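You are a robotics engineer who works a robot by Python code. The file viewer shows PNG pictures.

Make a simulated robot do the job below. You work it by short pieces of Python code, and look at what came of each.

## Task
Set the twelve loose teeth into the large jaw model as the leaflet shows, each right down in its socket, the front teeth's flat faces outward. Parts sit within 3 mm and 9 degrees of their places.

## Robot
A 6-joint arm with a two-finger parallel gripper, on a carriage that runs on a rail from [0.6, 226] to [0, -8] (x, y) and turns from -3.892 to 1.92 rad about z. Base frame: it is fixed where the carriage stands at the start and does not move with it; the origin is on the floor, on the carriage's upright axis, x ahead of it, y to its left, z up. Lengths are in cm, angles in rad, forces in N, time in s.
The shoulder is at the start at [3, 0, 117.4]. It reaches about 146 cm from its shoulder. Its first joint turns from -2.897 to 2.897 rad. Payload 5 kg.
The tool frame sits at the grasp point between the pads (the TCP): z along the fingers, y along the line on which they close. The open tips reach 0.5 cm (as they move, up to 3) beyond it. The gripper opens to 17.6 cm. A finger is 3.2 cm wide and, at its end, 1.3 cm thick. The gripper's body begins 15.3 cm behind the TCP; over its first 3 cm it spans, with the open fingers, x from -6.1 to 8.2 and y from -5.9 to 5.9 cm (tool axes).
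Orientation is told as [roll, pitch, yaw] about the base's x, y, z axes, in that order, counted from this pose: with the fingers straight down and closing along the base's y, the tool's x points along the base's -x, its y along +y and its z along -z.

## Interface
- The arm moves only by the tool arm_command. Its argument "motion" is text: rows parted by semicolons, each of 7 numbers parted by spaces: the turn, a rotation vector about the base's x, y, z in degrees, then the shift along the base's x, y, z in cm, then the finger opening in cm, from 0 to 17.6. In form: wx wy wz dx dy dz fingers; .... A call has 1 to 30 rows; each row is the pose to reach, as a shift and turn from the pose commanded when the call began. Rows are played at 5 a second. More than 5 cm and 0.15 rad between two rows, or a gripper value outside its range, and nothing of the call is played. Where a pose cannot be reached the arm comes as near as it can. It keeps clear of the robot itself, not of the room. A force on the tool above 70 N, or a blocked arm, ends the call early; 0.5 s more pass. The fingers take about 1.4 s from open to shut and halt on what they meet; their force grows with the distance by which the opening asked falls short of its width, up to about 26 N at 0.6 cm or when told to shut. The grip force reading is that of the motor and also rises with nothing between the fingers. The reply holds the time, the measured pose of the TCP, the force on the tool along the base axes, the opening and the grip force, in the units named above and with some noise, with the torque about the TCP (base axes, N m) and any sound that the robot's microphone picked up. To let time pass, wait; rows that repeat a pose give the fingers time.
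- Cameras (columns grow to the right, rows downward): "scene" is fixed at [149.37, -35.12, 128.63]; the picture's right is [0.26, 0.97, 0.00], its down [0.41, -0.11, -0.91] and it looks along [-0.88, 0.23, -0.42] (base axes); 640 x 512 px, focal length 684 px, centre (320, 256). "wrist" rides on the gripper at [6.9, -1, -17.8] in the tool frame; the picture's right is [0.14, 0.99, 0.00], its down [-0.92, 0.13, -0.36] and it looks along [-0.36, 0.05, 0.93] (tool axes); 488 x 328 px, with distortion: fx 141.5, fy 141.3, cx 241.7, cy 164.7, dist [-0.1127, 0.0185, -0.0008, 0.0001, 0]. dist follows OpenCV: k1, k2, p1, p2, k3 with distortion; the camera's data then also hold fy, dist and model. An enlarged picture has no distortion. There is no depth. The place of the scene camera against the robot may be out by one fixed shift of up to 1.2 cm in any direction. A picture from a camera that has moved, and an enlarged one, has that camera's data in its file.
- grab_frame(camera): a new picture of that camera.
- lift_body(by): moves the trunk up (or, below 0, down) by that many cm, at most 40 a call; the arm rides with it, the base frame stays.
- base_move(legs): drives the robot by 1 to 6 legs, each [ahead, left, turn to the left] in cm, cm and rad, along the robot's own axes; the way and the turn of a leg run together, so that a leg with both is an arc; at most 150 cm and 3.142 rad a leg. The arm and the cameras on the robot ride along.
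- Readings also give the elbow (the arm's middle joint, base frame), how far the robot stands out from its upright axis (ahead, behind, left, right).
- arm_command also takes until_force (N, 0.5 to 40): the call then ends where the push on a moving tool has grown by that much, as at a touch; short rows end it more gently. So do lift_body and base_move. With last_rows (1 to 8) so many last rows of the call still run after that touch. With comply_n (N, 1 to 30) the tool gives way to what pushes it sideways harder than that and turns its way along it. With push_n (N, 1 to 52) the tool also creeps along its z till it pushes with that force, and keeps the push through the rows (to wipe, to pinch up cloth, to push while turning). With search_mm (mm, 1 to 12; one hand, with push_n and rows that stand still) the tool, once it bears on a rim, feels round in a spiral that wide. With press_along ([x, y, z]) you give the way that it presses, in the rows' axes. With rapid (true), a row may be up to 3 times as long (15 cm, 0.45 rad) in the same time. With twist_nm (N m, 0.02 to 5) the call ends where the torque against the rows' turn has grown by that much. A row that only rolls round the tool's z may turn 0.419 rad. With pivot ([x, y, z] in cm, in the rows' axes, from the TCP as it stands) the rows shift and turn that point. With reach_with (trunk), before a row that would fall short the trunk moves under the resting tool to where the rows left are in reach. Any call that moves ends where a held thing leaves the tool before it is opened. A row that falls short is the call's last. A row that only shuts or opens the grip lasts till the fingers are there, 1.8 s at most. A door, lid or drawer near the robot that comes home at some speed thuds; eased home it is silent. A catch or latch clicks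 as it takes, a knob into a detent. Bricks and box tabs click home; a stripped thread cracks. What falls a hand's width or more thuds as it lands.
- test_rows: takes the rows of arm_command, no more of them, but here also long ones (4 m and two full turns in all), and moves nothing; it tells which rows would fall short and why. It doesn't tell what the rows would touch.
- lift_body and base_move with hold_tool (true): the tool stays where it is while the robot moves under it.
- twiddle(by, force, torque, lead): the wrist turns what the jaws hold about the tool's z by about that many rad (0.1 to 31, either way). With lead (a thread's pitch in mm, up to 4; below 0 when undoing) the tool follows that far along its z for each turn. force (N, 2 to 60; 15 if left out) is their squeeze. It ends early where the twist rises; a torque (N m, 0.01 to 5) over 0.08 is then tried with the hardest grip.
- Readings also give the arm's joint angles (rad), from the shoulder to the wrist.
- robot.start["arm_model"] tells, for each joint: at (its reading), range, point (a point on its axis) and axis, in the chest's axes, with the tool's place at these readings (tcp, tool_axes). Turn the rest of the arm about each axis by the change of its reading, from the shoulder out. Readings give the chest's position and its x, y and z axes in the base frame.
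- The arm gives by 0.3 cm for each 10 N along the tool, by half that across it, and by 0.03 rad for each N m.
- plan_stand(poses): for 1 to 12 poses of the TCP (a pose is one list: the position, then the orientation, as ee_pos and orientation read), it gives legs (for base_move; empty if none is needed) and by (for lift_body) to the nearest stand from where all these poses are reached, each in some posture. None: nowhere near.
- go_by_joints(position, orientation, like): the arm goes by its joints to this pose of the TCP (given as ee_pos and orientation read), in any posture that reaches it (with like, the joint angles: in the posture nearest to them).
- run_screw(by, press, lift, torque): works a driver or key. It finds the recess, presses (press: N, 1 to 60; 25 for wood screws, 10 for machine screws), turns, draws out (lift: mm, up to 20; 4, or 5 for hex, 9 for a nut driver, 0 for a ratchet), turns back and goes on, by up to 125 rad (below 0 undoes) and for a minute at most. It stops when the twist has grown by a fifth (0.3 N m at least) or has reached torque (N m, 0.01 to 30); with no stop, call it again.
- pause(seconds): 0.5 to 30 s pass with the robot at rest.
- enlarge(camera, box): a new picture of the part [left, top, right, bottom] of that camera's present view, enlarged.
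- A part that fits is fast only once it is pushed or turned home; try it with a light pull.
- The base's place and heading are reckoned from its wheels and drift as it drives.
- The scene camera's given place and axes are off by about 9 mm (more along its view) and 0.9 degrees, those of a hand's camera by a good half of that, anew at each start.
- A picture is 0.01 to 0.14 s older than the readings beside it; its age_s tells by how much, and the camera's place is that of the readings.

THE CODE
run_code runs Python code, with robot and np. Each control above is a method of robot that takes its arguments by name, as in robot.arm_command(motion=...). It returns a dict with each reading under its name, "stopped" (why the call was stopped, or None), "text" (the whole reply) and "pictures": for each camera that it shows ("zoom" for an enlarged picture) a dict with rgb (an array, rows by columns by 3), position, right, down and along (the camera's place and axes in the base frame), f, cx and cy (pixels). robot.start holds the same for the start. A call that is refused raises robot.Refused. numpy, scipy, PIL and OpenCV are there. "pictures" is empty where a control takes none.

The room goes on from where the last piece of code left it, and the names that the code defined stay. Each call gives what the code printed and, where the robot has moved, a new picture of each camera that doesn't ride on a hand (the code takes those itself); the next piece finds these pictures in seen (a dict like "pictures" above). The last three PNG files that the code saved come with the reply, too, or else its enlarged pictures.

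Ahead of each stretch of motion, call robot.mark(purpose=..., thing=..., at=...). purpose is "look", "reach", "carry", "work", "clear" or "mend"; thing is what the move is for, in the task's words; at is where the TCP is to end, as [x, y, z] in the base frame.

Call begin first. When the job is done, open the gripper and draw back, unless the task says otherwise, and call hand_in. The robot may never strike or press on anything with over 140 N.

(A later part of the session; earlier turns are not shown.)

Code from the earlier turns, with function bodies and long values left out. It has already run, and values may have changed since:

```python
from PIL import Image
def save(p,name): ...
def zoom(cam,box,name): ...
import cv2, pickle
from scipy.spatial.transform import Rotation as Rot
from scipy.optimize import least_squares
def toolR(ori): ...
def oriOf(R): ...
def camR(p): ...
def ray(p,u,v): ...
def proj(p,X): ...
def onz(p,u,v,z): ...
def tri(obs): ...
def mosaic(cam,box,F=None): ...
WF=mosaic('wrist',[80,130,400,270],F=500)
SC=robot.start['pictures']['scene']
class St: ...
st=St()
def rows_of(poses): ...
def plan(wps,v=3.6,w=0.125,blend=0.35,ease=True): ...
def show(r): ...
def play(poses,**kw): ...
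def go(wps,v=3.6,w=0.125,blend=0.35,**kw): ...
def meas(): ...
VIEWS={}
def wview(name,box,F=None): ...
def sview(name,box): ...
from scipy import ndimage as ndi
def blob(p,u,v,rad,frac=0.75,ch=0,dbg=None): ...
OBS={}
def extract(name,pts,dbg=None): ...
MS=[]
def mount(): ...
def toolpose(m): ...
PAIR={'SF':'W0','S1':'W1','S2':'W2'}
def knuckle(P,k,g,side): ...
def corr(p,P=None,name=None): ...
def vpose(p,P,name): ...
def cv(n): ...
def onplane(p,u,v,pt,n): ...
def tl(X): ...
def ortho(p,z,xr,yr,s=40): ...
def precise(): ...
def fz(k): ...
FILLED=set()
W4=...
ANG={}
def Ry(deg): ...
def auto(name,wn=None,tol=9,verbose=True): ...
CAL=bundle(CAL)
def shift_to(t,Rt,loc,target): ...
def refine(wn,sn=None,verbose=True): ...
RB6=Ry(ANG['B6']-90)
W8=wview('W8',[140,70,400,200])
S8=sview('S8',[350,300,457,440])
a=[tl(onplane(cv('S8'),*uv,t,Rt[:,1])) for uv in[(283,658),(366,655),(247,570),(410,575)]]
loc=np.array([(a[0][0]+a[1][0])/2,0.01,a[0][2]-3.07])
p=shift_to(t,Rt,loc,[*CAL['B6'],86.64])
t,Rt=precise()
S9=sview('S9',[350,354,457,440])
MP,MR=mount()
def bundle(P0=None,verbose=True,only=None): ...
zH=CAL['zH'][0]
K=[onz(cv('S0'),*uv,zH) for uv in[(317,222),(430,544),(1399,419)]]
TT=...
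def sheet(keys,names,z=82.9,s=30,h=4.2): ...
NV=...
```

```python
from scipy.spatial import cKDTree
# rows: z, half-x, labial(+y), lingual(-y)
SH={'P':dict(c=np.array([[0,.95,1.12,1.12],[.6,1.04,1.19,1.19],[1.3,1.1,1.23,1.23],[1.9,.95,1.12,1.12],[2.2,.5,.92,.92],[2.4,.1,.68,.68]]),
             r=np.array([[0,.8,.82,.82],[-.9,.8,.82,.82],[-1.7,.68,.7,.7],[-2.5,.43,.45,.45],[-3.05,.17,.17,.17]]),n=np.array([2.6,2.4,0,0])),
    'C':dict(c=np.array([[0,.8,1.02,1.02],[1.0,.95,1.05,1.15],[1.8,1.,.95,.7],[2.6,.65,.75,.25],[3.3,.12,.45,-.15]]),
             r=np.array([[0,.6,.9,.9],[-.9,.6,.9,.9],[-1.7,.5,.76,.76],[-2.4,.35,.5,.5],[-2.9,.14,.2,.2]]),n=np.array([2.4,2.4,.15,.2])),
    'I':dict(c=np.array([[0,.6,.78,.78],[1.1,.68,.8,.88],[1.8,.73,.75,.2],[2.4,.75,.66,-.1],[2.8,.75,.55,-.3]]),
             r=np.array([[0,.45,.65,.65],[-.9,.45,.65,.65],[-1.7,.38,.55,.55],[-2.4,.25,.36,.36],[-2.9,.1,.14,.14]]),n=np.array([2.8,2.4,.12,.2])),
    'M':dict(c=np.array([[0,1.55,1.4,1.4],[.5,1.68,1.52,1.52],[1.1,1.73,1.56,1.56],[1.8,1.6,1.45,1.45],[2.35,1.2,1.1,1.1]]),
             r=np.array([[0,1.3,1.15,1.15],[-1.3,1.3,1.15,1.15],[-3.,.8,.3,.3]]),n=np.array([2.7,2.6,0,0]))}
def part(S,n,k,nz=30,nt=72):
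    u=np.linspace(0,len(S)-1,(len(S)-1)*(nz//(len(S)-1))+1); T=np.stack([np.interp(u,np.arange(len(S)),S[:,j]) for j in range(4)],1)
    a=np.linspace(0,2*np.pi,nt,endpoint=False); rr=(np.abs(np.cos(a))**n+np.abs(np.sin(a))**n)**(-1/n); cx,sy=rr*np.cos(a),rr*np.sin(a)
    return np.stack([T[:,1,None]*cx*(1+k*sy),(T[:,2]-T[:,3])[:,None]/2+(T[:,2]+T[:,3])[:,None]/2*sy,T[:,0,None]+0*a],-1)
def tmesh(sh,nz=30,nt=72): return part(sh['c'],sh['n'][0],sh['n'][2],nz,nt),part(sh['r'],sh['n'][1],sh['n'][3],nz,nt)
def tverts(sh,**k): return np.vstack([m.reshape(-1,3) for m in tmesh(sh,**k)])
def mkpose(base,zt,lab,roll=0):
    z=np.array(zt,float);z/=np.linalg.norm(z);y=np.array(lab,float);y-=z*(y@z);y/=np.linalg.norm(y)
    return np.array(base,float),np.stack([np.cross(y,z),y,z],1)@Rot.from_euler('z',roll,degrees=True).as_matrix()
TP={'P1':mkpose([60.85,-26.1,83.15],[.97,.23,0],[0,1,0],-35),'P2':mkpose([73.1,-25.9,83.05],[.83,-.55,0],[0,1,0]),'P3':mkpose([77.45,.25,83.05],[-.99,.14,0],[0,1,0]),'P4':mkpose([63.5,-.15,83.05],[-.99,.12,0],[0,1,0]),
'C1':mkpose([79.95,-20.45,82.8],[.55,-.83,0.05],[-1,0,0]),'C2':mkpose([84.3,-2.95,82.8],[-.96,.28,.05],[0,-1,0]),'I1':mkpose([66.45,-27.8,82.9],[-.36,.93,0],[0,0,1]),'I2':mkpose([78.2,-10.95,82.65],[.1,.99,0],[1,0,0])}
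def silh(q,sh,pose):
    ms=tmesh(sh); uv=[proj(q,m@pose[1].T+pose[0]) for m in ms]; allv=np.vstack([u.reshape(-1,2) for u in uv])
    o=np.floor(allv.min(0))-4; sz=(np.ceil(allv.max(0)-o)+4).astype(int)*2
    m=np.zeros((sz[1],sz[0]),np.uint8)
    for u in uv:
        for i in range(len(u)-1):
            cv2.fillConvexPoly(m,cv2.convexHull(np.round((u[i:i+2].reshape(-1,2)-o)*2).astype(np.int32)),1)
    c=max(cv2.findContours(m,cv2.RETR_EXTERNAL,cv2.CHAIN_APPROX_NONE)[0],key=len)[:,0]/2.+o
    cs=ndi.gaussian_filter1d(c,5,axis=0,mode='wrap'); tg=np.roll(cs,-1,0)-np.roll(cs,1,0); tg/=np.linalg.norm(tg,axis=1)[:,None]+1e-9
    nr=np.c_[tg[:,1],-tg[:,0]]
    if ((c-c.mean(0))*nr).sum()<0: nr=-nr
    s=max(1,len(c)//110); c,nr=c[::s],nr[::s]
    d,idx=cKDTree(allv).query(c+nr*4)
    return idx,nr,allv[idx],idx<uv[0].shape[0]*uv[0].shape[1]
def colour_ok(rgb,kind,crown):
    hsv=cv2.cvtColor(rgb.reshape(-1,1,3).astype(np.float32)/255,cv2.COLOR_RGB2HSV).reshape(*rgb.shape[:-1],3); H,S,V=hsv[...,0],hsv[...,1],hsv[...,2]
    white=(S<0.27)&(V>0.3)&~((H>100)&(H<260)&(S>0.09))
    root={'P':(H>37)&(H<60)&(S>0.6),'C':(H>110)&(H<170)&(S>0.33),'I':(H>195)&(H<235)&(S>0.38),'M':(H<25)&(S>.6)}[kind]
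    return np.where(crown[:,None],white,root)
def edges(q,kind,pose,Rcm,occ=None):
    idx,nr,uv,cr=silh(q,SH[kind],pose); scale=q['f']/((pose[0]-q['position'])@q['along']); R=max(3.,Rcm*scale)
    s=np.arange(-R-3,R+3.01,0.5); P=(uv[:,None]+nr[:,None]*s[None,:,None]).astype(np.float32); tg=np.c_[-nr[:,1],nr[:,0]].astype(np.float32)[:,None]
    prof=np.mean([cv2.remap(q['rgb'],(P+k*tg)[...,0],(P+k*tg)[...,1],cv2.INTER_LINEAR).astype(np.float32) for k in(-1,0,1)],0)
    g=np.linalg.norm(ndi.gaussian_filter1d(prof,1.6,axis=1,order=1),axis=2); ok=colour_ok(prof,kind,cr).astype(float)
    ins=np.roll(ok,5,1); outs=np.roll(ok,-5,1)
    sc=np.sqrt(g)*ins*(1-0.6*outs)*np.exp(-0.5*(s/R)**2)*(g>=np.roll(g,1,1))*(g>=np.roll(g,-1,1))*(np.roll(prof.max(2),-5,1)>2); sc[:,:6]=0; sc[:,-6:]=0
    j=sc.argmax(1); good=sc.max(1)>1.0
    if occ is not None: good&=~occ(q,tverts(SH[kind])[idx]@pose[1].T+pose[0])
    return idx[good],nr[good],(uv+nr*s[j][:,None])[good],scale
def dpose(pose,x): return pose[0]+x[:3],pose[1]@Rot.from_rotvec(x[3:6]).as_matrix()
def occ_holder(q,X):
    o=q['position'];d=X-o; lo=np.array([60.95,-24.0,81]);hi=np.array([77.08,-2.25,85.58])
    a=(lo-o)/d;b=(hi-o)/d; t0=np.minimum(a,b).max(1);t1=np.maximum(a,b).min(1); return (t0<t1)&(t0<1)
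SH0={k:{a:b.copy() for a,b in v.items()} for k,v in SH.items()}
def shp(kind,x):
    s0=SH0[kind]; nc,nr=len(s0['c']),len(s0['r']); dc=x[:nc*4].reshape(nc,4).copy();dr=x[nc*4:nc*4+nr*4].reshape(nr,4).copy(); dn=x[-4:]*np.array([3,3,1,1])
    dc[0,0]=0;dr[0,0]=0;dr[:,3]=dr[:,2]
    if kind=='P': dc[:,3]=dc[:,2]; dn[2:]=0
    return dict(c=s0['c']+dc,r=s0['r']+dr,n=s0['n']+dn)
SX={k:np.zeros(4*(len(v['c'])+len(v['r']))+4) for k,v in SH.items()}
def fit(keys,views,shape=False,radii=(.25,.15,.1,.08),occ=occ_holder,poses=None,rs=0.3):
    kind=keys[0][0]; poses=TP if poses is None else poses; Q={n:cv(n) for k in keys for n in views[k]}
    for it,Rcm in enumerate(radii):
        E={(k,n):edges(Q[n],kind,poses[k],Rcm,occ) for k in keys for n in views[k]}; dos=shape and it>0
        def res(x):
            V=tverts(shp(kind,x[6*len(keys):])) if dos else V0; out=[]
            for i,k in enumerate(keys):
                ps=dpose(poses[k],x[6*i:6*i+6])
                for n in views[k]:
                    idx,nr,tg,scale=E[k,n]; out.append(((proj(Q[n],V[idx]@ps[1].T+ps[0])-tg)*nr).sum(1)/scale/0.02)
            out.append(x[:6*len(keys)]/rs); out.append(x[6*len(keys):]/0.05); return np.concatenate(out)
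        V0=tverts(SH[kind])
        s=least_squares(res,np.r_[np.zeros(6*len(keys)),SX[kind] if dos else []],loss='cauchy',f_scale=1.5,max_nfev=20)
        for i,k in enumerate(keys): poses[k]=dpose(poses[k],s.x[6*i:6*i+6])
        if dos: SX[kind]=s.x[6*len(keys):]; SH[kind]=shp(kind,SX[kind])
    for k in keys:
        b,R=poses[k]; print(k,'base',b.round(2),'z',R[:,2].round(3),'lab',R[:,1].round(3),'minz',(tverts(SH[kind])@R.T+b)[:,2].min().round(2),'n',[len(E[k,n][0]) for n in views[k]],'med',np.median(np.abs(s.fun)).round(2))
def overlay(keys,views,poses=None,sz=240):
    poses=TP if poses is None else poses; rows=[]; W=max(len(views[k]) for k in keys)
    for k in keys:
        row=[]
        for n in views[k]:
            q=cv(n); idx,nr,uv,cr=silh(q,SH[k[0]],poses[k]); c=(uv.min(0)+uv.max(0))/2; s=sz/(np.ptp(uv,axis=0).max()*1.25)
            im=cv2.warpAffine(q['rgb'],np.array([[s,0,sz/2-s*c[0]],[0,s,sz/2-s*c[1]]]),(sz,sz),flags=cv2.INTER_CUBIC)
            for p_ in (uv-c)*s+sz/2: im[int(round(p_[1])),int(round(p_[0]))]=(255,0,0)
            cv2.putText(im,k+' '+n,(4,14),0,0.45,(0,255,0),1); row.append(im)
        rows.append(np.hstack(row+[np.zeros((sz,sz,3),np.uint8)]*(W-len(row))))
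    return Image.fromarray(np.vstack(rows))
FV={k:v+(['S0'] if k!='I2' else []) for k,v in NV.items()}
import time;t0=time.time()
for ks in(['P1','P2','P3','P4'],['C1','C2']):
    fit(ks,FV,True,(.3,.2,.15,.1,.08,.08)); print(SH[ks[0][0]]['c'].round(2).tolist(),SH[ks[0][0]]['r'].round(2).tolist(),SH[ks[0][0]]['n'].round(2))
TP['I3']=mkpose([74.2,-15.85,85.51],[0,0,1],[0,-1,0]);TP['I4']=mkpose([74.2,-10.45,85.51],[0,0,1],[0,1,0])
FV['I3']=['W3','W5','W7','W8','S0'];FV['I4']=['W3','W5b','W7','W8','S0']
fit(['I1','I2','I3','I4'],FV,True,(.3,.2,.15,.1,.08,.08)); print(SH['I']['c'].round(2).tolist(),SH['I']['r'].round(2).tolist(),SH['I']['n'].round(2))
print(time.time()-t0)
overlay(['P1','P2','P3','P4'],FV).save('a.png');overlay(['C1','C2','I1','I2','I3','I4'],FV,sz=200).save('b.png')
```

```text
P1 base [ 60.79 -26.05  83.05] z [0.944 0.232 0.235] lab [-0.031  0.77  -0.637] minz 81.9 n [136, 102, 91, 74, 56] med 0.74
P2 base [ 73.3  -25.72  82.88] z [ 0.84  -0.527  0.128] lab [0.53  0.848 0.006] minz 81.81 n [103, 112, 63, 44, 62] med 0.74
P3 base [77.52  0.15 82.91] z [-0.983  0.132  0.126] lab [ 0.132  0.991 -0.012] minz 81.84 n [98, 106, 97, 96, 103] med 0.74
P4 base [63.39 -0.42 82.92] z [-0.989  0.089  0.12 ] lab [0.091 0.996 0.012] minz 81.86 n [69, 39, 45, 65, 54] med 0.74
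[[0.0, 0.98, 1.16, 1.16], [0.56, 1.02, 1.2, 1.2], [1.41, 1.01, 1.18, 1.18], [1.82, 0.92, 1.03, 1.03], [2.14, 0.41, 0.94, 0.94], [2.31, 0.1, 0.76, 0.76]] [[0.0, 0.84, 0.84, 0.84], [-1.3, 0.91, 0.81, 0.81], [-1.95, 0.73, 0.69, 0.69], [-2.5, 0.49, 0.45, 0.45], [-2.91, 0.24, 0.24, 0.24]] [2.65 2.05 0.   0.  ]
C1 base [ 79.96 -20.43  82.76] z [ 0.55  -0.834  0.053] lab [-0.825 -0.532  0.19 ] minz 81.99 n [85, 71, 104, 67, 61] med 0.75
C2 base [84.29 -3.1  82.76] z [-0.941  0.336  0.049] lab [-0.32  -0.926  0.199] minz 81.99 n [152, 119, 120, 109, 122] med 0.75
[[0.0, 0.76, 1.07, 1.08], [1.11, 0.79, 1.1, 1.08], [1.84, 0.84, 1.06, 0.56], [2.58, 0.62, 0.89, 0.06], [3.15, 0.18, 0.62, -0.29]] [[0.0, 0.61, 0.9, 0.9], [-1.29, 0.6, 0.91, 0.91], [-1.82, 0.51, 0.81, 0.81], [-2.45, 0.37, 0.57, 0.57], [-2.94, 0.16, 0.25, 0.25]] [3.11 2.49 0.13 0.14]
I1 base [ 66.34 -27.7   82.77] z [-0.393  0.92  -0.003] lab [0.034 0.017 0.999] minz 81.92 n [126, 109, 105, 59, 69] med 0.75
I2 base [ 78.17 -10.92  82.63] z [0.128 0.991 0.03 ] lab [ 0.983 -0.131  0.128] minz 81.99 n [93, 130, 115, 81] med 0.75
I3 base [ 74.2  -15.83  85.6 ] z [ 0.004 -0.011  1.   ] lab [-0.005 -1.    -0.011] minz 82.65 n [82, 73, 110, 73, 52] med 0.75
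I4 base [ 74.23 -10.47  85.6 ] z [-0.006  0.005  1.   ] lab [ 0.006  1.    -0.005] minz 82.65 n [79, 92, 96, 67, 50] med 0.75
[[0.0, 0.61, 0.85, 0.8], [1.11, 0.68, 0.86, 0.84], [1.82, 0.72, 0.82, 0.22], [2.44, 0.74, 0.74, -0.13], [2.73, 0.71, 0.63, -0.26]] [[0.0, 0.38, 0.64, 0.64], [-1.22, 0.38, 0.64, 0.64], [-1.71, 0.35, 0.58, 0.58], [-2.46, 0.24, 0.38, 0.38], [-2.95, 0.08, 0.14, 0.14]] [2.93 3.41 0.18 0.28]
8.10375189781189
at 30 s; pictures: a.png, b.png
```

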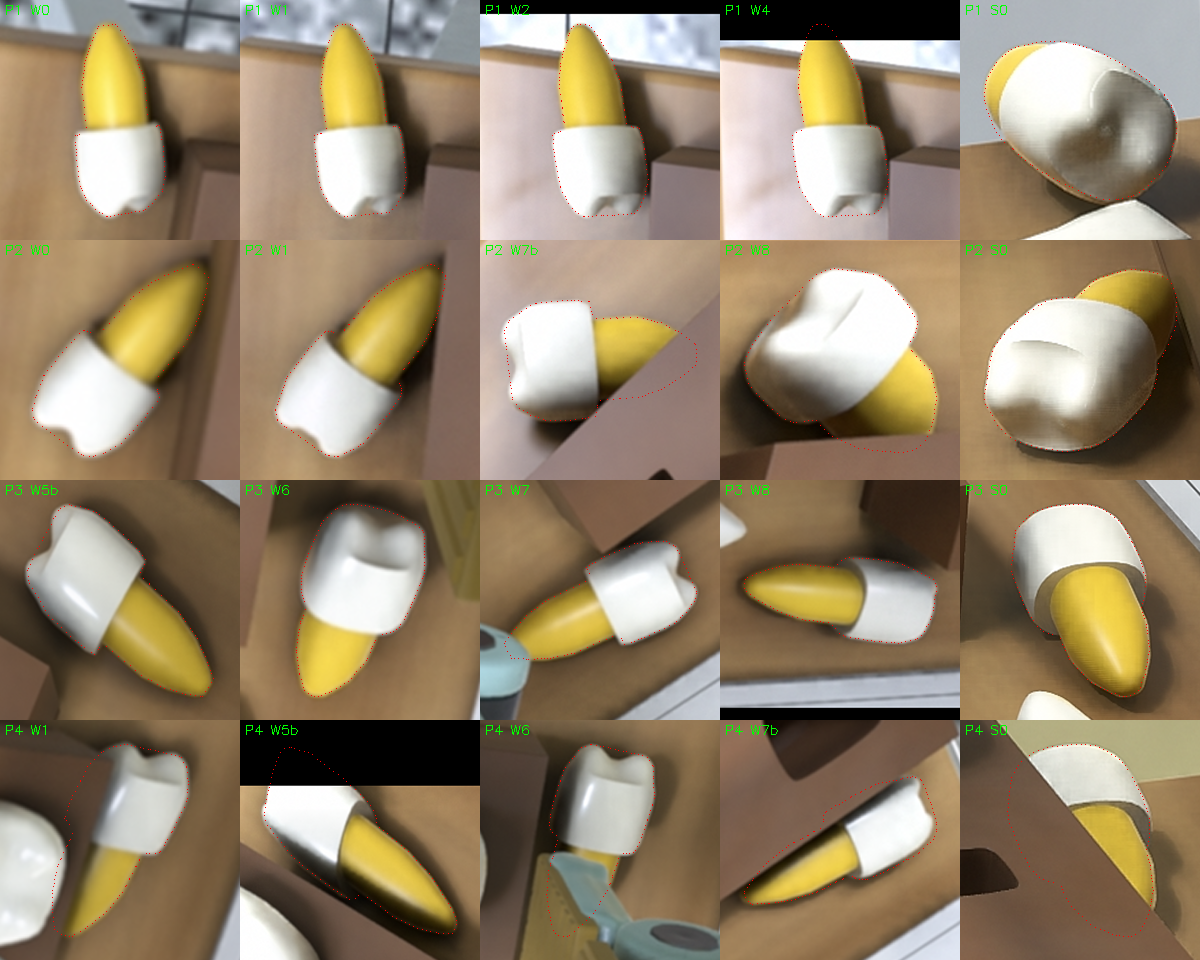

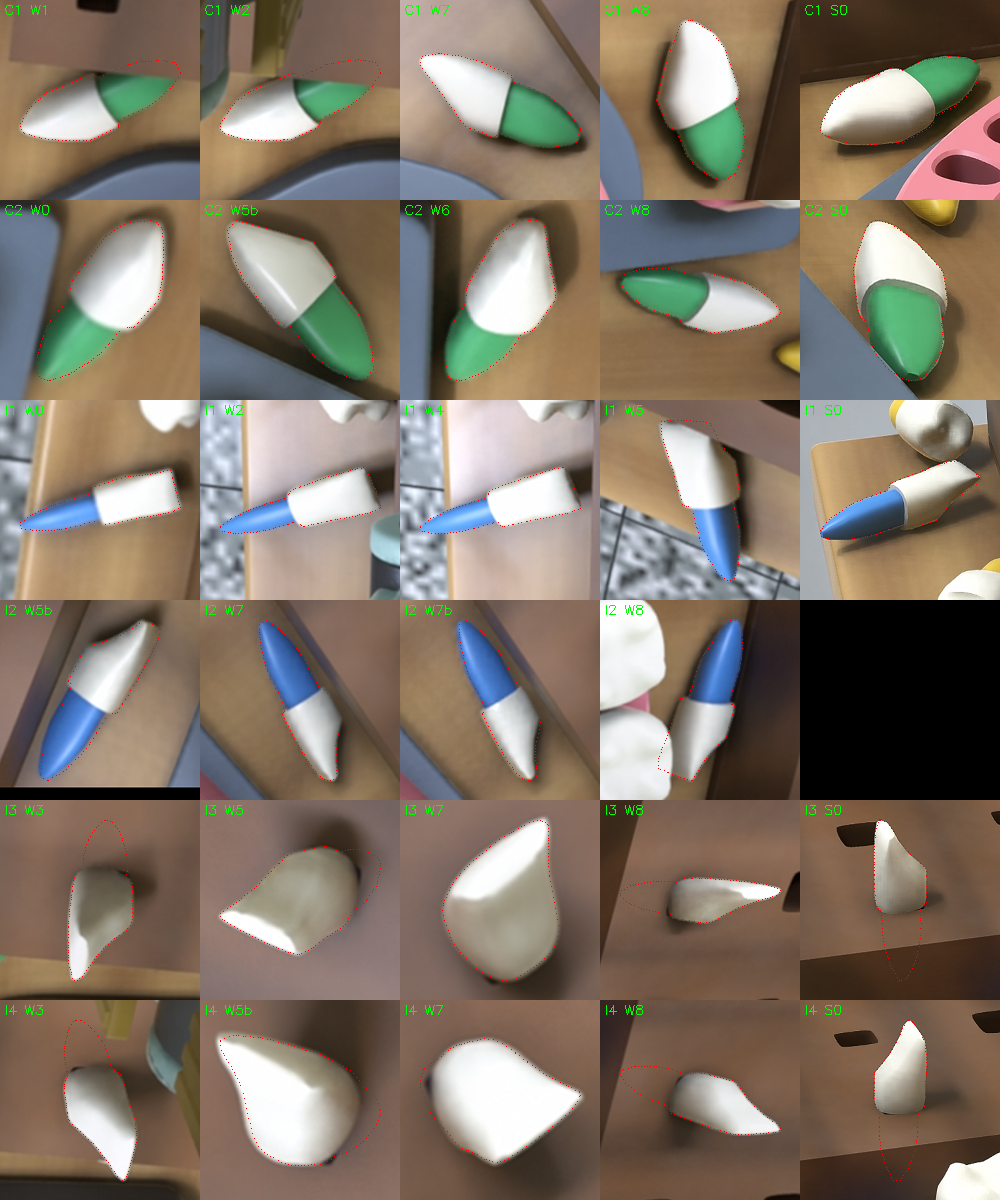

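```python
SCc=corr({**SC,'cam':'scene'})
la,e=tri([(cv('S0'),1368,212),(cv('W6'),891,227),(cv('W2'),1199,195),(cv('W1'),843,203)]);print(la,e)
lb,e=tri([(SCc,560,430),(cv('W0'),463,663),(cv('W1'),627,820),(cv('W5'),1677,51)]);print(lb,e)
lc,e=tri([(SCc,592,130),(corr(WF,CAL,'W0'),1240,510)]);print(lc,e)
ld,e=tri([(cv('S0'),1873,25),(cv('W1'),1130,420)])
ln=np.cross(lb-la,lc-la);ln/=np.linalg.norm(ln);print(ln)
x1,e=tri([(SCc,505.8,208.2),(cv('W1'),1085,560)]);print('leaflet cross',x1,e,(x1-la)@ln)
zG=86.62
print('gum end',[onz(cv('S0'),*uv,zG).round(2) for uv in[(1240,578),(1284,625)]])
for s,w in(((1288,787),(1106,686)),((1286,635),(1185,716))): print(tri([(cv('S0'),*s),(cv('W8'),*w)]))
print('molar model top',tri([(cv('W5'),1775,848),(cv('W8'),0,500)]))
Image.fromarray(np.hstack([ortho(cv('W8'),83.0,(79,108),(-30,-1),22),ortho(cv('W8'),zG,(79,108),(-30,-1),22)])).save('a.png')
AM=robot.start['arm_model']; JI=[0,1,3,4,5,6]
CH=np.array([-0.07,-0.04,117.42])
def fk(q6):
    R=np.eye(3);T=np.zeros(3)
    for j,a in zip(JI,q6):
        ax=np.array(AM['axis'][j]);Rj=Rot.from_rotvec(ax/np.linalg.norm(ax)*(a-AM['at'][j])).as_matrix();pt=np.array(AM['point'][j])
        T=T+R@(pt-Rj@pt);R=R@Rj
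    return CH+T+R@AM['tcp'],R@np.array(AM['tool_axes']).T
def qnow(): return np.array(st.last['joint angles'])[JI]
print(fk(qnow())[0],st.last['ee_pos'])
LO=np.array([AM['range'][j][0] for j in JI]);HI=np.array([AM['range'][j][1] for j in JI])
def ik(p,R,q0):
    def f(q):
        a,B=fk(q);return np.r_[a-p,30*Rot.from_matrix(B@R.T).as_rotvec(),0.01*(q-q0)]
    s=least_squares(f,np.clip(q0,LO+1e-3,HI-1e-3),bounds=(LO,HI));return s.x,np.linalg.norm(s.fun[:6])
def ikpath(poses,q0=None):
    q=qnow() if q0 is None else q0;Q=[];E=[]
    for p,R,*g in poses: q,e=ik(p,R,q);Q.append(q);E.append(e)
    return np.array(Q),np.array(E)
```

```text
[60.64208224  3.74680576 82.22216736] [0.034, 0.025, 0.011, 0.028]
[102.72823419   3.67792963  82.27127155] [0.069, 0.121, 0.069, 0.061]
[ 83.02856381  15.95574469 107.54993061] [0.436, 0.436]
[-0.00198138 -0.9001178   0.43564207]
leaflet cross [72.29475555 12.24015955 93.92748448] [0.707, 0.707] -2.56877864363638
gum end [array([84.38, -8.85, 86.62]), array([86.3 , -8.64, 86.62])]
(array([86.93768  , -8.5423505, 83.2690305]), [0.079, 0.079])
(array([85.44457556, -8.23729546, 85.81923916]), [0.008, 0.008])
molar model top (array([120.39592801, -17.64703415,  88.66410683]), [0.552, 0.552])
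[101.36677561 -12.85515061  90.18329189] [101.5, -12.74, 90.1]
at 30 s; pictures: a.png
```

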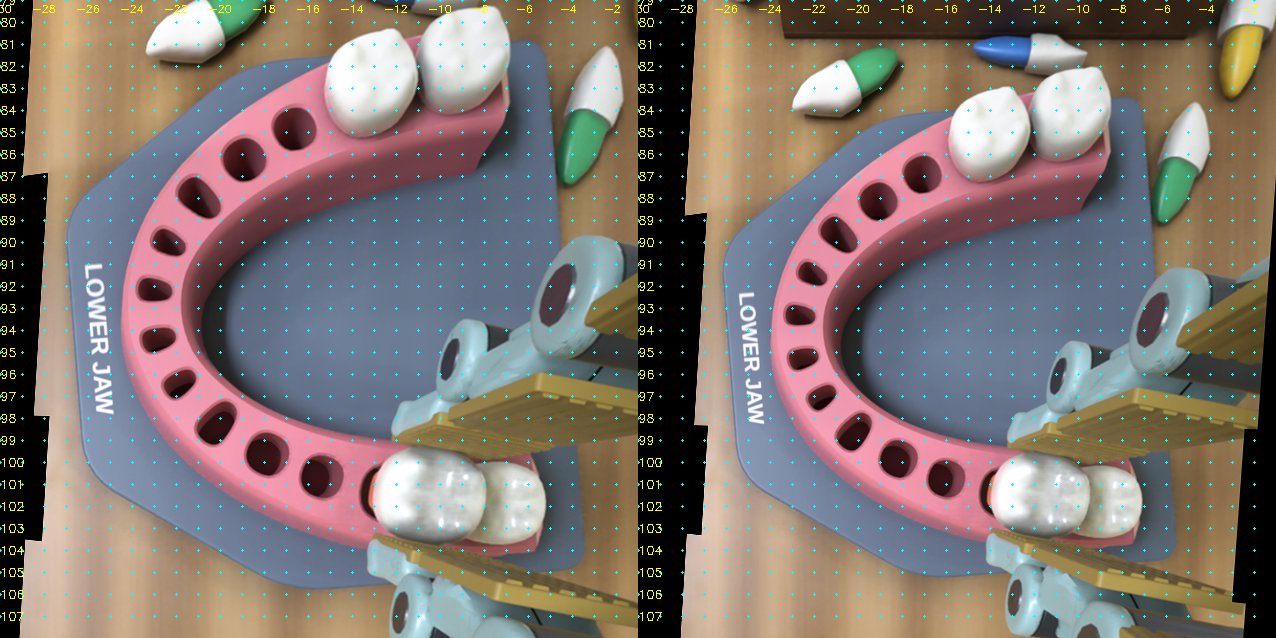

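```python
lt=onplane(SCc,514,87,la,np.array([1.,0,0]));print('leaflet top',lt)
ln=np.cross(lb-la,lt-la);ln/=np.linalg.norm(ln);print(ln)
zT=81.95
def dzg(g): return np.sqrt(9.32**2-(g/2-2.46)**2)-9.32
def boxpts(x,y,z,h):
    ax=[np.linspace(a,b,max(2,int(abs(b-a)/h)+1)) for a,b in(x,y,z)];G=np.stack(np.meshgrid(*ax,indexing='ij'),-1);m=np.ones(G.shape[:3],bool);m[1:-1,1:-1,1:-1]=0;return G[m]
def cylx(xs,rs,y,z,n=20):
    a=np.linspace(0,6.283,n,endpoint=False);return np.vstack([np.c_[x+0*a,y+r*np.cos(a),z+r*np.sin(a)] for x,r in zip(xs,rs)])
kx=[-1.73,-1.5,-.75,0,.75,1.5,1.73];kr=[.9]+[1.12]*5+[.9]
FING=np.vstack([boxpts((-1.6,1.6),(0,.28),(-6,2.95),.27),boxpts((-1.55,1.55),(.3,1.2),(-1,2.4),.4),cylx([-1.6,-1.35,-.7,0,.7,1.35,1.6],[.35]+[.59]*5+[.35],.74,2.48),
  boxpts((-.85,.85),(1.2,1.65),(0,1.8),.45),boxpts((-.85,.85),(1.6,2.0),(-.7,.5),.45),cylx(kx,kr,1.81,-1.55),boxpts((-1.6,1.6),(.3,2.4),(-6.5,-1.6),.6),cylx(kx,kr,1.93,-6.55)])
aa=np.linspace(0,6.283,24,endpoint=False)
BODY=np.vstack([boxpts((-4.2,4.2),(-5.9,5.9),(-25.5,-15.3),1.),boxpts((-6.1,-4),(-1.8,1.8),(-20.5,-16),1.),boxpts((5,8.4),(-2.9,.9),(-19,-17),.8),boxpts((5,9.8),(-2.9,.9),(-22,-18.3),.8)]+[np.c_[5.5*np.cos(aa),5.5*np.sin(aa),z+0*aa] for z in(-27,-30,-33,-36,-39)])
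def hand_pts(g,body=True):
    f=FING+[0,g/2,dzg(g)];k=np.array([0,g/2+1.93,-6.55+dzg(g)]);pv=np.array([0,4.39,-15.87])
    f=np.vstack([f]+[k+(pv-k)*s+[[x,y,0] for x in(-1.6,1.6) for y in(-1.1,.9)] for s in np.linspace(.1,1,12)])
    return np.vstack([f,f*[1,-1,1]]+([BODY] if body else []))
def sdbox(X,lo,hi):
    d=np.maximum(np.array(lo)-X,X-np.array(hi));return np.linalg.norm(np.maximum(d,0),axis=1)+np.minimum(d.max(1),0)
def sdext(d2,dz): return np.hypot(np.maximum(d2,0),np.maximum(dz,0))+np.minimum(np.maximum(d2,dz),0)
from scipy.spatial import ConvexHull
from scipy.interpolate import CubicSpline
PLATE=ConvexHull(np.array([(80.9,-5.1),(81.8,-18.7),(88.5,-27),(101,-26),(105.9,-16.5),(105.1,-3.2)])).equations
order=['A6','A5','A4','A3','A2','A1','B1','B2','B3','B4','B5','B6']
ap=np.array([[84.35,-8.5],[84.72,-11.0]]+[CAL[k] for k in order]+[[101.93,-9.65],[102.05,-7.1]]);s_=np.r_[0,np.cumsum(np.linalg.norm(np.diff(ap,axis=0),axis=1))]
ARCH=cKDTree(CubicSpline(s_,ap)(np.linspace(1.2,s_[-1]-1.2,400)))
def seat(k):
    a=np.radians(ANG[k]);return mkpose([*CAL[k],zG],[0,0,1],[-np.cos(a),-np.sin(a),0])
TP['M1']=seat('A6');TP['M2']=seat('B6');TP['M3']=mkpose([84.72,-11.0,zG],[0,0,1],[.97,.23,0]);TP['M4']=mkpose([101.93,-9.65,zG],[0,0,1],[1,-.08,0])
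HULL={k:[ConvexHull(m.reshape(-1,3)).equations for m in tmesh(v,nz=5,nt=20)] for k,v in SH.items()}
def sdtooth(X,kind,pose):
    L=(X-pose[0])@pose[1];d=np.linalg.norm(L,axis=1)-3.2;m=d<1.5
    if m.any(): d[m]=np.minimum(*[(L[m]@E[:,:3].T+E[:,3]).max(1) for E in HULL[kind]])
    return d
def clear(X,skip=(),poses=None):
    poses=poses or TP
    o={'table':sdbox(X,(58.6,-30,70),(135,30,zT)),'holder':sdbox(X,(61.03,-23.9,80),(77.02,-2.33,85.52)),
       'plate':sdext((X[:,:2]@PLATE[:,:2].T+PLATE[:,2]).max(1),X[:,2]-83.25),'gum':sdext(ARCH.query(X[:,:2])[0]-1.3,X[:,2]-zG+.8)-.8,
       'leaflet':sdext((X-la)@ln,np.maximum(np.maximum(60.6-X[:,0],X[:,0]-102.8),X[:,2]-111)),'model':sdbox(X,(113,-23.5,80),(125,-11,93))}
    for k,ps in poses.items():
        if k not in skip: o[k]=sdtooth(X,k[0],ps)
    return {k:float(v.min()) for k,v in o.items() if k not in skip}
def near(c,th=0.8): return {k:round(v,2) for k,v in sorted(c.items(),key=lambda a:a[1]) if v<th}
def hclear(p,R,g,**k): return clear(hand_pts(g)@R.T+p,**k)
def grasp_rel(phi,side,cam,c,s,zc,w,axis='y'):
    """tool pose in tooth frame. phi: angle between hand and tooth axis; side: +-1 side of tooth the hand leans to;
    cam=+1: camera on crown side; c: contact depth from pad tip; s: contact offset from pad middle toward the crown side"""
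    u=np.array([side,0,0.]) if axis=='y' else np.array([0,side,0.]); ph=np.radians(phi); ez=np.array([0,0,1.])
    d=np.sin(ph)*u+np.cos(ph)*ez; e=-np.cos(ph)*u+np.sin(ph)*ez
    Z=-d;X=cam*e;R=np.stack([X,np.cross(Z,X),Z],1)
    return ez*zc-R@np.array([cam*s,0,2.95+dzg(w)-c]),R
def comp(pose,rel): return pose[0]+pose[1]@rel[0],pose[1]@rel[1]
def flip(pose): return pose[0],pose[1]@np.diag([-1.,-1,1])
def drop(rel,sp,g,skip,poses=None,m=0.03):
    for h in np.arange(0,3,0.05):
        p,R=comp(sp,rel);c=hclear(p+[0,0,h],R,g,skip=skip,poses=poses)
        if min(c.values())>m: return round(h,2)
    return 9
for k in('P1','P2','P3','P4'):
    if TP[k][1][2,0]<0: TP[k]=flip(TP[k])
def mesial(sk):
    sp=seat(sk); return sp if sp[1][1,0]<0 else flip(sp)
for k,sk in(('P3','B5'),('P2','B5')):
  for phi in(80,70,60,50,40,30):
    best=[]
    for zc in(0.9,1.3):
      for c in(0.35,0.55):
        for s in np.arange(-0.4,1.21,0.2):
            rel=grasp_rel(phi,1,1,c,s,zc,2.4);cl=hclear(*comp(TP[k],rel),3.0,skip=[k])
            best.append((min(cl.values()),zc,c,s,cl))
    ok=[b for b in best if b[0]>0.15]
    if not ok: b=max(best,key=lambda b:b[0]);print(k,phi,'none',np.round(b[1:4],2),near(b[4],.5));continue
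    ok=[(drop(grasp_rel(phi,1,1,b[2],b[3],b[1],2.4),mesial(sk),2.4,[k]),b) for b in ok];ok.sort(key=lambda a:a[0]+0.2*a[1][3])
    for d,b in ok[:2]: print(k,phi,'drop',d,np.round(b[1:4],2),near(b[4]))
```

```text
leaflet top [ 60.64208224  18.67661662 108.44038664]
[-0.00199949 -0.86898327  0.49483742]
P3 80 none [1.3  0.35 0.  ] {'holder': -0.49}
P3 70 none [0.9  0.35 1.  ] {'holder': -0.51, 'table': 0.47}
P3 60 none [1.3  0.35 1.  ] {'holder': -0.5, 'table': 0.49}
P3 50 none [1.3  0.35 1.2 ] {'holder': -0.52}
P3 40 none [1.3  0.35 0.8 ] {'holder': -0.61, 'table': 0.27, 'leaflet': 0.33}
P3 30 none [1.3  0.35 1.2 ] {'holder': -0.73, 'leaflet': 0.2}
P2 80 none [ 1.3   0.35 -0.4 ] {'holder': -0.39, 'table': 0.49}
P2 70 none [ 1.3   0.35 -0.4 ] {'holder': -0.37, 'table': 0.2}
P2 60 none [ 1.3   0.35 -0.4 ] {'holder': -0.35, 'table': -0.06}
P2 50 none [ 1.3   0.35 -0.4 ] {'table': -0.32, 'holder': -0.32}
P2 40 none [ 1.3   0.35 -0.2 ] {'table': -0.42, 'holder': -0.35}
P2 30 none [1.3  0.35 0.2 ] {'holder': -0.4, 'table': -0.26}
at 30 s; pictures: none, as the robot has not moved
```

```python
t,Rt=vpose(W4,CAL,'W4'); g=3.0
for x,uv in[(-.85,(475,385)),(-.85,(471,448)),(-.85,(460,459)),(-1.5,(452,420)),(-1.3,(456,505)),(-1.3,(435,529)),(-1.6,(407,530)),(-1.6,(403,500)),(-1.6,(413,500)),(.85,(163,400)),(.85,(189,475)),(-1.6,(273,530))]:
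    a=tl(onplane(cv('S4'),*uv,t+Rt@[x,0,0],Rt[:,0]));print(uv,round(abs(a[1])-g/2,2),round(a[2]-dzg(g),2))
def hover(n_,wn,g,box,s=2):
    t,Rt=vpose(VIEWS[wn],CAL,wn);q=cv(n_);im=cv2.resize(q['rgb'][box[1]:box[3],box[0]:box[2]],None,fx=s,fy=s,interpolation=cv2.INTER_CUBIC)
    for u,v in (proj(q,hand_pts(g,False)@Rt.T+t)-box[:2])*s+(s-1)/2:
        if 0<=u<im.shape[1]-1 and 0<=v<im.shape[0]-1: im[int(round(v)),int(round(u))]=(255,0,0)
    return im
Image.fromarray(np.hstack([hover('S4','W4',3.0,(110,270,540,570)),hover('S5','W5',3.0,(300,300,600,600))])).save('a.png')
for k in('P1','P2','P3','P4','I2'): print(k,near(clear(tverts(SH[k[0]])@TP[k][1].T+TP[k][0],skip=[k]),2), 'crown',near(clear(tmesh(SH[k[0]])[0].reshape(-1,3)@TP[k][1].T+TP[k][0],skip=[k]),2))
```

```text
(475, 385) 1.98 -0.13
(471, 448) 1.87 1.42
(460, 459) 1.61 1.67
(452, 420) 1.26 0.41
(456, 505) 1.39 2.63
(435, 529) 0.88 3.18
(407, 530) 0.14 3.0
(403, 500) 0.05 2.23
(413, 500) 0.29 2.26
(163, 400) 2.03 0.16
(189, 475) 1.49 2.09
(273, 530) 0.03 2.64
P1 {'table': -0.05, 'holder': 0.65, 'I1': 1.41} crown {'table': -0.02, 'holder': 0.65, 'I1': 1.41}
P2 {'table': -0.14, 'holder': 0.09} crown {'table': -0.04, 'holder': 0.83}
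P3 {'table': -0.11, 'holder': 1.35, 'C2': 1.55} crown {'table': -0.01, 'holder': 1.35}
P4 {'table': -0.09, 'holder': 0.75} crown {'table': -0.01, 'holder': 0.75}
I2 {'table': 0.04, 'holder': 0.35, 'I4': 1.5, 'I3': 1.82, 'plate': 1.87} crown {'table': 0.04, 'holder': 0.35, 'I4': 1.5, 'plate': 1.87}
at 30 s; pictures: a.png
```

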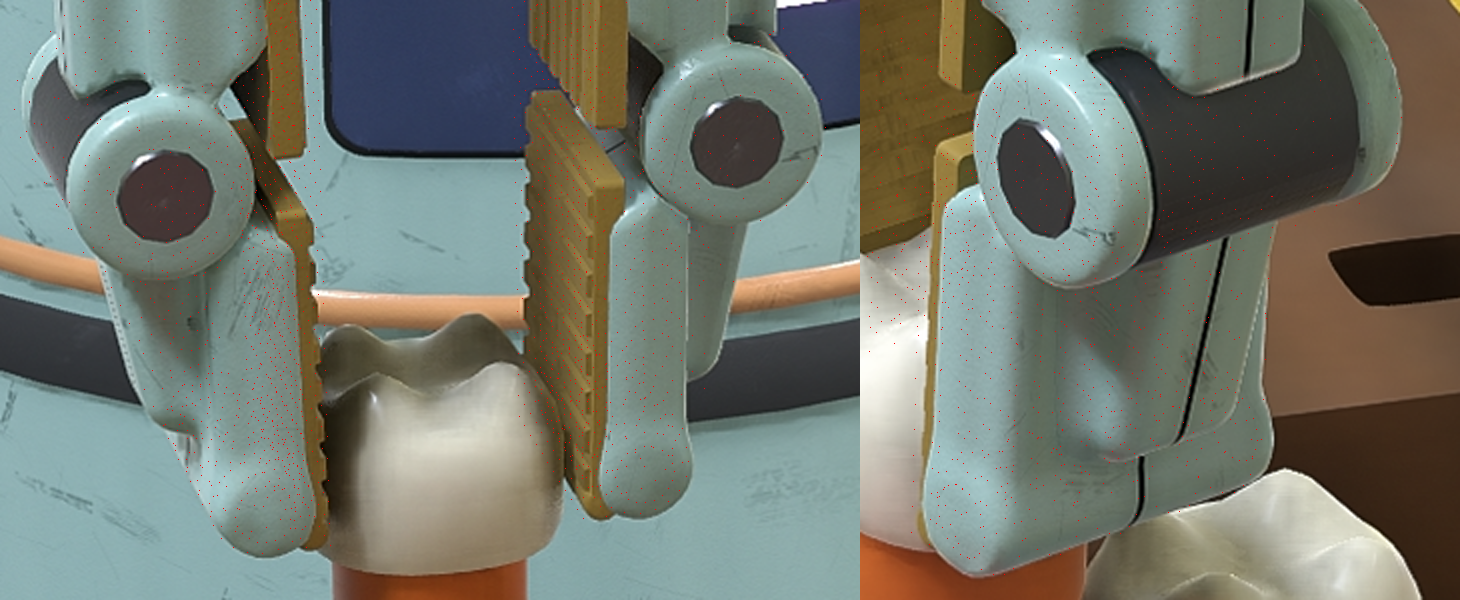

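```python
FING=np.vstack([boxpts((-1.6,1.6),(0,.28),(-6,2.97),.27),boxpts((-1.55,1.55),(.3,1.25),(-1,2.4),.4),cylx([-1.6,-1.35,-.7,0,.7,1.35,1.6],[.4]+[.6]*5+[.4],.77,2.53),
  boxpts((-.85,.85),(1.2,1.6),(0,1.95),.45),boxpts((-.85,.85),(1.6,1.87),(0,1.5),.4),boxpts((-.85,.85),(1.6,2.03),(-.7,.2),.4),cylx(kx,kr,1.81,-1.55),boxpts((-1.6,1.6),(.3,2.4),(-6.5,-1.6),.6),cylx(kx,kr,1.93,-6.55)])
def tweak(rel,zc,roll=0,yaw=0):
    Q=Rot.from_euler('zx',[roll,yaw],degrees=True).as_matrix();c=np.array([0,0,zc]);return c+Q@(rel[0]-c),Q@rel[1]
for phi in(83,76,70):
  for zc,s in((1.3,-1.25),(1.45,-1.25)):
    for roll,yaw in((0,0),(6,0),(-6,0),(0,6),(0,-6)):
        rel=tweak(grasp_rel(phi,1,1,0.4,s,zc,2.4),zc,roll,yaw);print('P2',phi,zc,s,roll,yaw,near(hclear(*comp(TP['P2'],rel),2.8),.6))
PL=dict(TP)
for k,sk in(('P1','B4'),('P2','B5'),('P3','A5'),('P4','A4')): PL[k]=seat(sk)
for k,sk in(('C1','B3'),('C2','A3')):
  side=np.sign(TP[k][1][2,0]);print(k,side,seat(sk)[1][:,0]*side)
  for phi in(87,80,70,60,50,40,30):
    best=[]
    for zc in(0.9,):
      for c in(0.3,0.45):
        for s in np.arange(-1.2,1.21,0.2):
            rel=grasp_rel(phi,side,1,c,s,zc,2.2);cl=hclear(*comp(TP[k],rel),2.7,skip=[k],poses=PL)
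            best.append((min(cl.values()),zc,c,s,cl))
    ok=[b for b in best if b[0]>0.05]
    if not ok: b=max(best,key=lambda b:b[0]);print(k,phi,'none',np.round(b[1:4],2),near(b[4],.5));continue
    ok=[(drop(grasp_rel(phi,side,1,b[2],b[3],b[1],2.2),seat(sk),2.2,[k],PL),b) for b in ok];ok.sort(key=lambda a:a[0]+0.2*a[1][3])
    for d,b in ok[:1]: print(k,phi,'drop',d,np.round(b[1:4],2),near(b[4]))
```

```text
P2 83 1.3 -1.25 0 0 {'holder': -0.13, 'P2': 0.22, 'table': 0.48}
P2 83 1.3 -1.25 6 0 {'holder': 0.03, 'P2': 0.21, 'table': 0.25}
P2 83 1.3 -1.25 -6 0 {'holder': -0.33, 'P2': 0.21, 'table': 0.28}
P2 83 1.3 -1.25 0 6 {'holder': -0.27, 'P2': 0.17, 'table': 0.47}
P2 83 1.3 -1.25 0 -6 {'holder': 0.08, 'P2': 0.17, 'table': 0.45}
P2 83 1.45 -1.25 0 0 {'holder': -0.11, 'P2': 0.22, 'table': 0.5}
P2 83 1.45 -1.25 6 0 {'holder': 0.11, 'P2': 0.21, 'table': 0.27}
P2 83 1.45 -1.25 -6 0 {'holder': -0.2, 'P2': 0.21, 'table': 0.3}
P2 83 1.45 -1.25 0 6 {'holder': -0.2, 'P2': 0.17, 'table': 0.49}
P2 83 1.45 -1.25 0 -6 {'holder': 0.16, 'P2': 0.17, 'table': 0.47}
P2 76 1.3 -1.25 0 0 {'holder': -0.04, 'table': 0.18, 'P2': 0.21}
P2 76 1.3 -1.25 6 0 {'table': -0.04, 'holder': 0.09, 'P2': 0.21}
P2 76 1.3 -1.25 -6 0 {'holder': -0.1, 'table': -0.01, 'P2': 0.21}
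P2 76 1.3 -1.25 0 6 {'holder': -0.24, 'P2': 0.16, 'table': 0.18}
P2 76 1.3 -1.25 0 -6 {'table': 0.15, 'P2': 0.16, 'holder': 0.24}
P2 76 1.45 -1.25 0 0 {'holder': 0.04, 'table': 0.2, 'P2': 0.22}
P2 76 1.45 -1.25 6 0 {'table': -0.02, 'holder': 0.16, 'P2': 0.21}
P2 76 1.45 -1.25 -6 0 {'table': 0.01, 'holder': 0.02, 'P2': 0.21}
P2 76 1.45 -1.25 0 6 {'holder': -0.22, 'P2': 0.17, 'table': 0.2}
P2 76 1.45 -1.25 0 -6 {'P2': 0.17, 'table': 0.17, 'holder': 0.32}
P2 70 1.3 -1.25 0 0 {'table': -0.08, 'holder': 0.06, 'P2': 0.21}
P2 70 1.3 -1.25 6 0 {'table': -0.29, 'holder': 0.09, 'P2': 0.2}
P2 70 1.3 -1.25 -6 0 {'table': -0.27, 'holder': 0.03, 'P2': 0.2}
P2 70 1.3 -1.25 0 6 {'holder': -0.19, 'table': -0.08, 'P2': 0.16}
P2 70 1.3 -1.25 0 -6 {'table': -0.11, 'P2': 0.16, 'holder': 0.26}
P2 70 1.45 -1.25 0 0 {'table': -0.06, 'holder': 0.14, 'P2': 0.21}
P2 70 1.45 -1.25 6 0 {'table': -0.28, 'holder': 0.17, 'P2': 0.21}
P2 70 1.45 -1.25 -6 0 {'table': -0.25, 'holder': 0.11, 'P2': 0.21}
P2 70 1.45 -1.25 0 6 {'holder': -0.11, 'table': -0.06, 'P2': 0.16}
P2 70 1.45 -1.25 0 -6 {'table': -0.09, 'P2': 0.16, 'holder': 0.34}
C1 1.0 [-0.62796306 -0.77824315  0.        ]
C1 87 none [ 0.9   0.45 -1.2 ] {'plate': -0.34, 'table': -0.2, 'gum': 0.47}
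C1 80 none [0.9 0.3 1.2] {'plate': -0.31, 'holder': -0.13, 'table': -0.07, 'gum': 0.48}
C1 70 none [0.9 0.3 1.2] {'plate': -0.28, 'table': -0.08, 'holder': -0.02, 'gum': 0.48}
C1 60 none [0.9 0.3 1.2] {'plate': -0.28, 'table': -0.07, 'holder': 0.13, 'gum': 0.49}
C1 50 none [0.9 0.3 1.2] {'plate': -0.27, 'table': -0.05, 'holder': 0.3, 'gum': 0.47}
C1 40 none [0.9 0.3 1.2] {'plate': -0.3, 'table': -0.05, 'gum': 0.47}
C1 30 none [0.9 0.3 1. ] {'plate': -0.33, 'table': -0.22, 'gum': 0.49}
C2 -1.0 [ 0.73963109 -0.67301251 -0.        ]
C2 87 none [ 0.9  0.3 -1.2] {'plate': -0.25, 'table': -0.08}
C2 80 none [0.9 0.3 1. ] {'plate': -0.33, 'table': -0.11}
C2 70 none [0.9 0.3 1. ] {'plate': -0.24, 'table': -0.16}
C2 60 none [0.9 0.3 1.2] {'plate': -0.22, 'table': -0.09}
C2 50 none [0.9 0.3 1.2] {'plate': -0.24, 'table': -0.07}
C2 40 none [0.9 0.3 1.2] {'leaflet': -0.48, 'plate': -0.27, 'table': -0.07}
C2 30 none [0.9  0.45 1.2 ] {'leaflet': -2.36, 'plate': -0.35, 'table': -0.15}
at 30 s; pictures: none, as the robot has not moved
```

```python
for yaw in(-6,-9,-12):
  for zc,s in((1.3,-1.25),(1.2,-1.2),(1.1,-1.15)):
    rel=tweak(grasp_rel(77,1,1,0.4,s,zc,2.4),zc,1,yaw);p,R=comp(TP['P2'],rel);print(yaw,zc,s,near(hclear(p,R,2.9),.6),np.degrees(oriOf(R)).round(1))
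relP2=tweak(grasp_rel(77,1,1,0.4,-1.2,1.25,2.4),1.25,1,-9);gp,gR=comp(TP['P2'],relP2)
rel0=grasp_rel(77,1,1,0.4,-1.2,1.25,2.4);ip,iR=comp(mesial('B5'),rel0)
print(gp,np.degrees(oriOf(gR)),ip,iR[:,2],near(hclear(ip,iR,2.4)))
ps=plan([(st.p+[0,0,5],st.R,4),(gp+[0,0,8],gR,3),(gp,gR,3),(gp+[0,0,9],gR,3),(ip+[0,0,5],iR,3),(ip,iR,3)])
Q,E=ikpath(ps);print(Q[::3].round(2),E.max())
```

```text
-6 1.3 -1.25 {'table': 0.15, 'holder': 0.2, 'P2': 0.21} [ -2.1  -5.7 142.3]
-6 1.2 -1.2 {'holder': 0.12, 'table': 0.14, 'P2': 0.2} [ -2.1  -5.7 142.3]
-6 1.1 -1.15 {'holder': 0.04, 'table': 0.13, 'P2': 0.2} [ -2.1  -5.7 142.3]
-9 1.3 -1.25 {'table': 0.13, 'P2': 0.18, 'holder': 0.28} [ -2.5  -5.8 139.4]
-9 1.2 -1.2 {'table': 0.12, 'P2': 0.17, 'holder': 0.2} [ -2.5  -5.8 139.4]
-9 1.1 -1.15 {'holder': 0.11, 'table': 0.11, 'P2': 0.17} [ -2.5  -5.8 139.4]
-12 1.3 -1.25 {'table': 0.11, 'P2': 0.15, 'holder': 0.37} [ -2.9  -5.9 136.5]
-12 1.2 -1.2 {'table': 0.1, 'P2': 0.14, 'holder': 0.28} [ -2.9  -5.9 136.5]
-12 1.1 -1.15 {'table': 0.1, 'P2': 0.14, 'holder': 0.19} [ -2.9  -5.9 136.5]
[ 75.37703222 -27.39903559  85.36762949] [ -2.51487947  -5.78930758 139.41258171] [100.06249905 -18.03629523  89.59362145] [ 0.30755897  0.92455638 -0.22495105] {'gum': 0.77}
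[[ 0.13  1.02  1.14 -0.    0.97 -1.51]
 [ 0.19  0.91  1.34  0.04  0.9  -1.85]
 [ 0.28  0.83  1.55  0.08  0.8  -2.35]
 [ 0.38  0.77  1.71  0.11  0.74 -2.85]
 [ 0.39  0.84  1.74  0.12  0.65 -2.92]
 [ 0.39  0.74  1.75  0.15  0.68 -3.  ]
 [ 0.3   0.71  1.83  0.04  0.42 -3.  ]
 [ 0.48  0.78  1.82 -2.05 -0.61 -1.35]
 [ 0.52  0.87  1.75 -1.84 -0.83 -1.84]
 [ 0.54  0.99  1.59 -1.81 -1.08 -2.13]
 [ 0.53  1.14  1.34 -1.84 -1.35 -2.31]
 [ 0.51  1.31  1.07 -1.86 -1.54 -2.4 ]] 13.018406701351088
at 30 s; pictures: none, as the robot has not moved
```

```python
def check(poses,skip=(),held=None,ik_=True,th=1.2):
    worst={}
    pp=[(st.p,st.R,st.g)]+list(poses)
    for i,(p,R,g) in enumerate(poses):
        X=hand_pts(max(g,held[2]) if held else g)
        if held: X=np.vstack([X,tverts(SH[held[0]],nz=6,nt=12)@held[1][1].T+held[1][0]])
        for k,v in clear(X@R.T+p,skip=skip).items():
            if v<worst.get(k,(9,))[0]: worst[k]=(round(v,2),i)
    print(len(poses),'rows',{k:v for k,v in worst.items() if v[0]<th})
    if ik_:
        Q,E=ikpath(poses);print('  ik err',E.max().round(2),'max dq',np.abs(np.diff(Q,axis=0)).max(0).round(2) if len(Q)>1 else '','end',Q[-1].round(2),'margin',np.minimum(Q-LO,HI-Q).min(0).round(2))
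def inv(rel): return -rel[1].T@rel[0],rel[1].T
relP2=tweak(grasp_rel(77,1,-1,0.38,-1.2,1.25,2.4),1.25,0,-9);gp,gR=comp(TP['P2'],relP2)
rel0=grasp_rel(77,1,-1,0.38,-1.2,1.25,2.4);ip,iR=comp(mesial('B5'),rel0)
print(near(hclear(gp,gR,2.9)),near(hclear(ip,iR,2.4),3))
p=st.p+[0.1,0,0.4];R_=st.R
ps=plan([(p+[0,0,4.5],R_,4.3),(gp+[1,0,9],gR,3.0),(gp+[0,0,4.5],gR,3.0),(gp+[0,0,9],gR,3),(ip+[0,0,5],iR,3),(ip,iR,3)]);check(ps,skip=['M2'])
robot.mark(purpose='clear',thing='second molar',at=(p+[0,0,4]).tolist())
r=play([(p,R_,4.2),(p+[0,0,1.5],R_,4.3),(p+[0,0,4.2],R_,4.3)])
robot.mark(purpose='reach',thing='first premolar',at=gp.tolist())
ps=plan([(gp+[1.5,0.5,8.5],gR,2.95),(gp+[0,0,4.2],gR,2.95,2.5)]);check(ps)
r=play(ps);precise()
W9=wview('W9',[150,95,380,235]);S10=sview('S10',[180,215,287,345]);t,Rt=refine('W9','S10');save(W9,'a.png');save(S10,'b.png')
fit(['P2'],{'P2':['W9','S10','S0','W1']},radii=(.15,.1,.08))
```

```text
{'P2': 0.17, 'table': 0.19, 'holder': 0.22} {'gum': 0.77, 'M2': 0.91, 'M4': 2.88}
42 rows {'gum': (0.77, 41), 'M4': (0.57, 0)}
  ik err 0.0 max dq [0.02 0.06 0.12 0.17 0.09 0.26] end [ 0.51  1.33  1.06  1.28  1.53 -2.4 ] margin [2.32 0.73 0.74 1.53 0.47 0.6 ]
t 31.5 pos [101.69, -12.93, 94.42] ori [-0.005, 0.002, 1.379] F [0.8, -0.3, -0.4] M [-0.05, 0.08, -0.05] w 4.32 gf 0.1 stop None q [0.129, 0.995, 0.0, 1.136, -0.002, 1.004, -1.508]
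    joints allow a turn about the tool's z of [4.363, -1.396]
20 rows {}
  ik err 0.0 max dq [0.02 0.02 0.04 0.01 0.04 0.11] end [0.39 0.81 1.73 0.09 0.69 0.26] margin [2.48 1.07 0.83 2.77 1.   1.55]
t 35.9 pos [75.36, -27.51, 89.54] ori [0.023, 0.103, -0.712] F [-0.6, -0.4, -0.2] M [-0.05, -0.05, 0.02] w 3.0 gf 0.0 stop None q [0.387, 0.81, 0.0, 1.731, 0.089, 0.693, 0.257]
    joints allow a turn about the tool's z of [2.618, -3.142]
   tool [ 75.51 -27.46  89.64] [ 0.0244  0.1024 -0.7148] minus aim [ 0.11 -0.09  0.06] [-0.0007  0.0023 -0.0023]
W9 feat ['H10', 'H20', 'A5', 'A4', 'A3', 'A2', 'B2', 'B3', 'B4', 'B5', 'kL1', 'kR1', 'kR2'] ['kL2', 'kR1', 'kR2'] rms 0.76 tool [ 75.44 -27.61  89.53] [ 0.024   0.1026 -0.7145] minus aim [ 0.04 -0.24 -0.05] g 3.0
P2 base [ 73.28 -25.72  82.87] z [ 0.841 -0.525  0.129] lab [-0.526 -0.85  -0.027] minz 81.81 n [95, 55, 58, 111] med 0.87
at 36 s; pictures: scene, a.png, b.png
```

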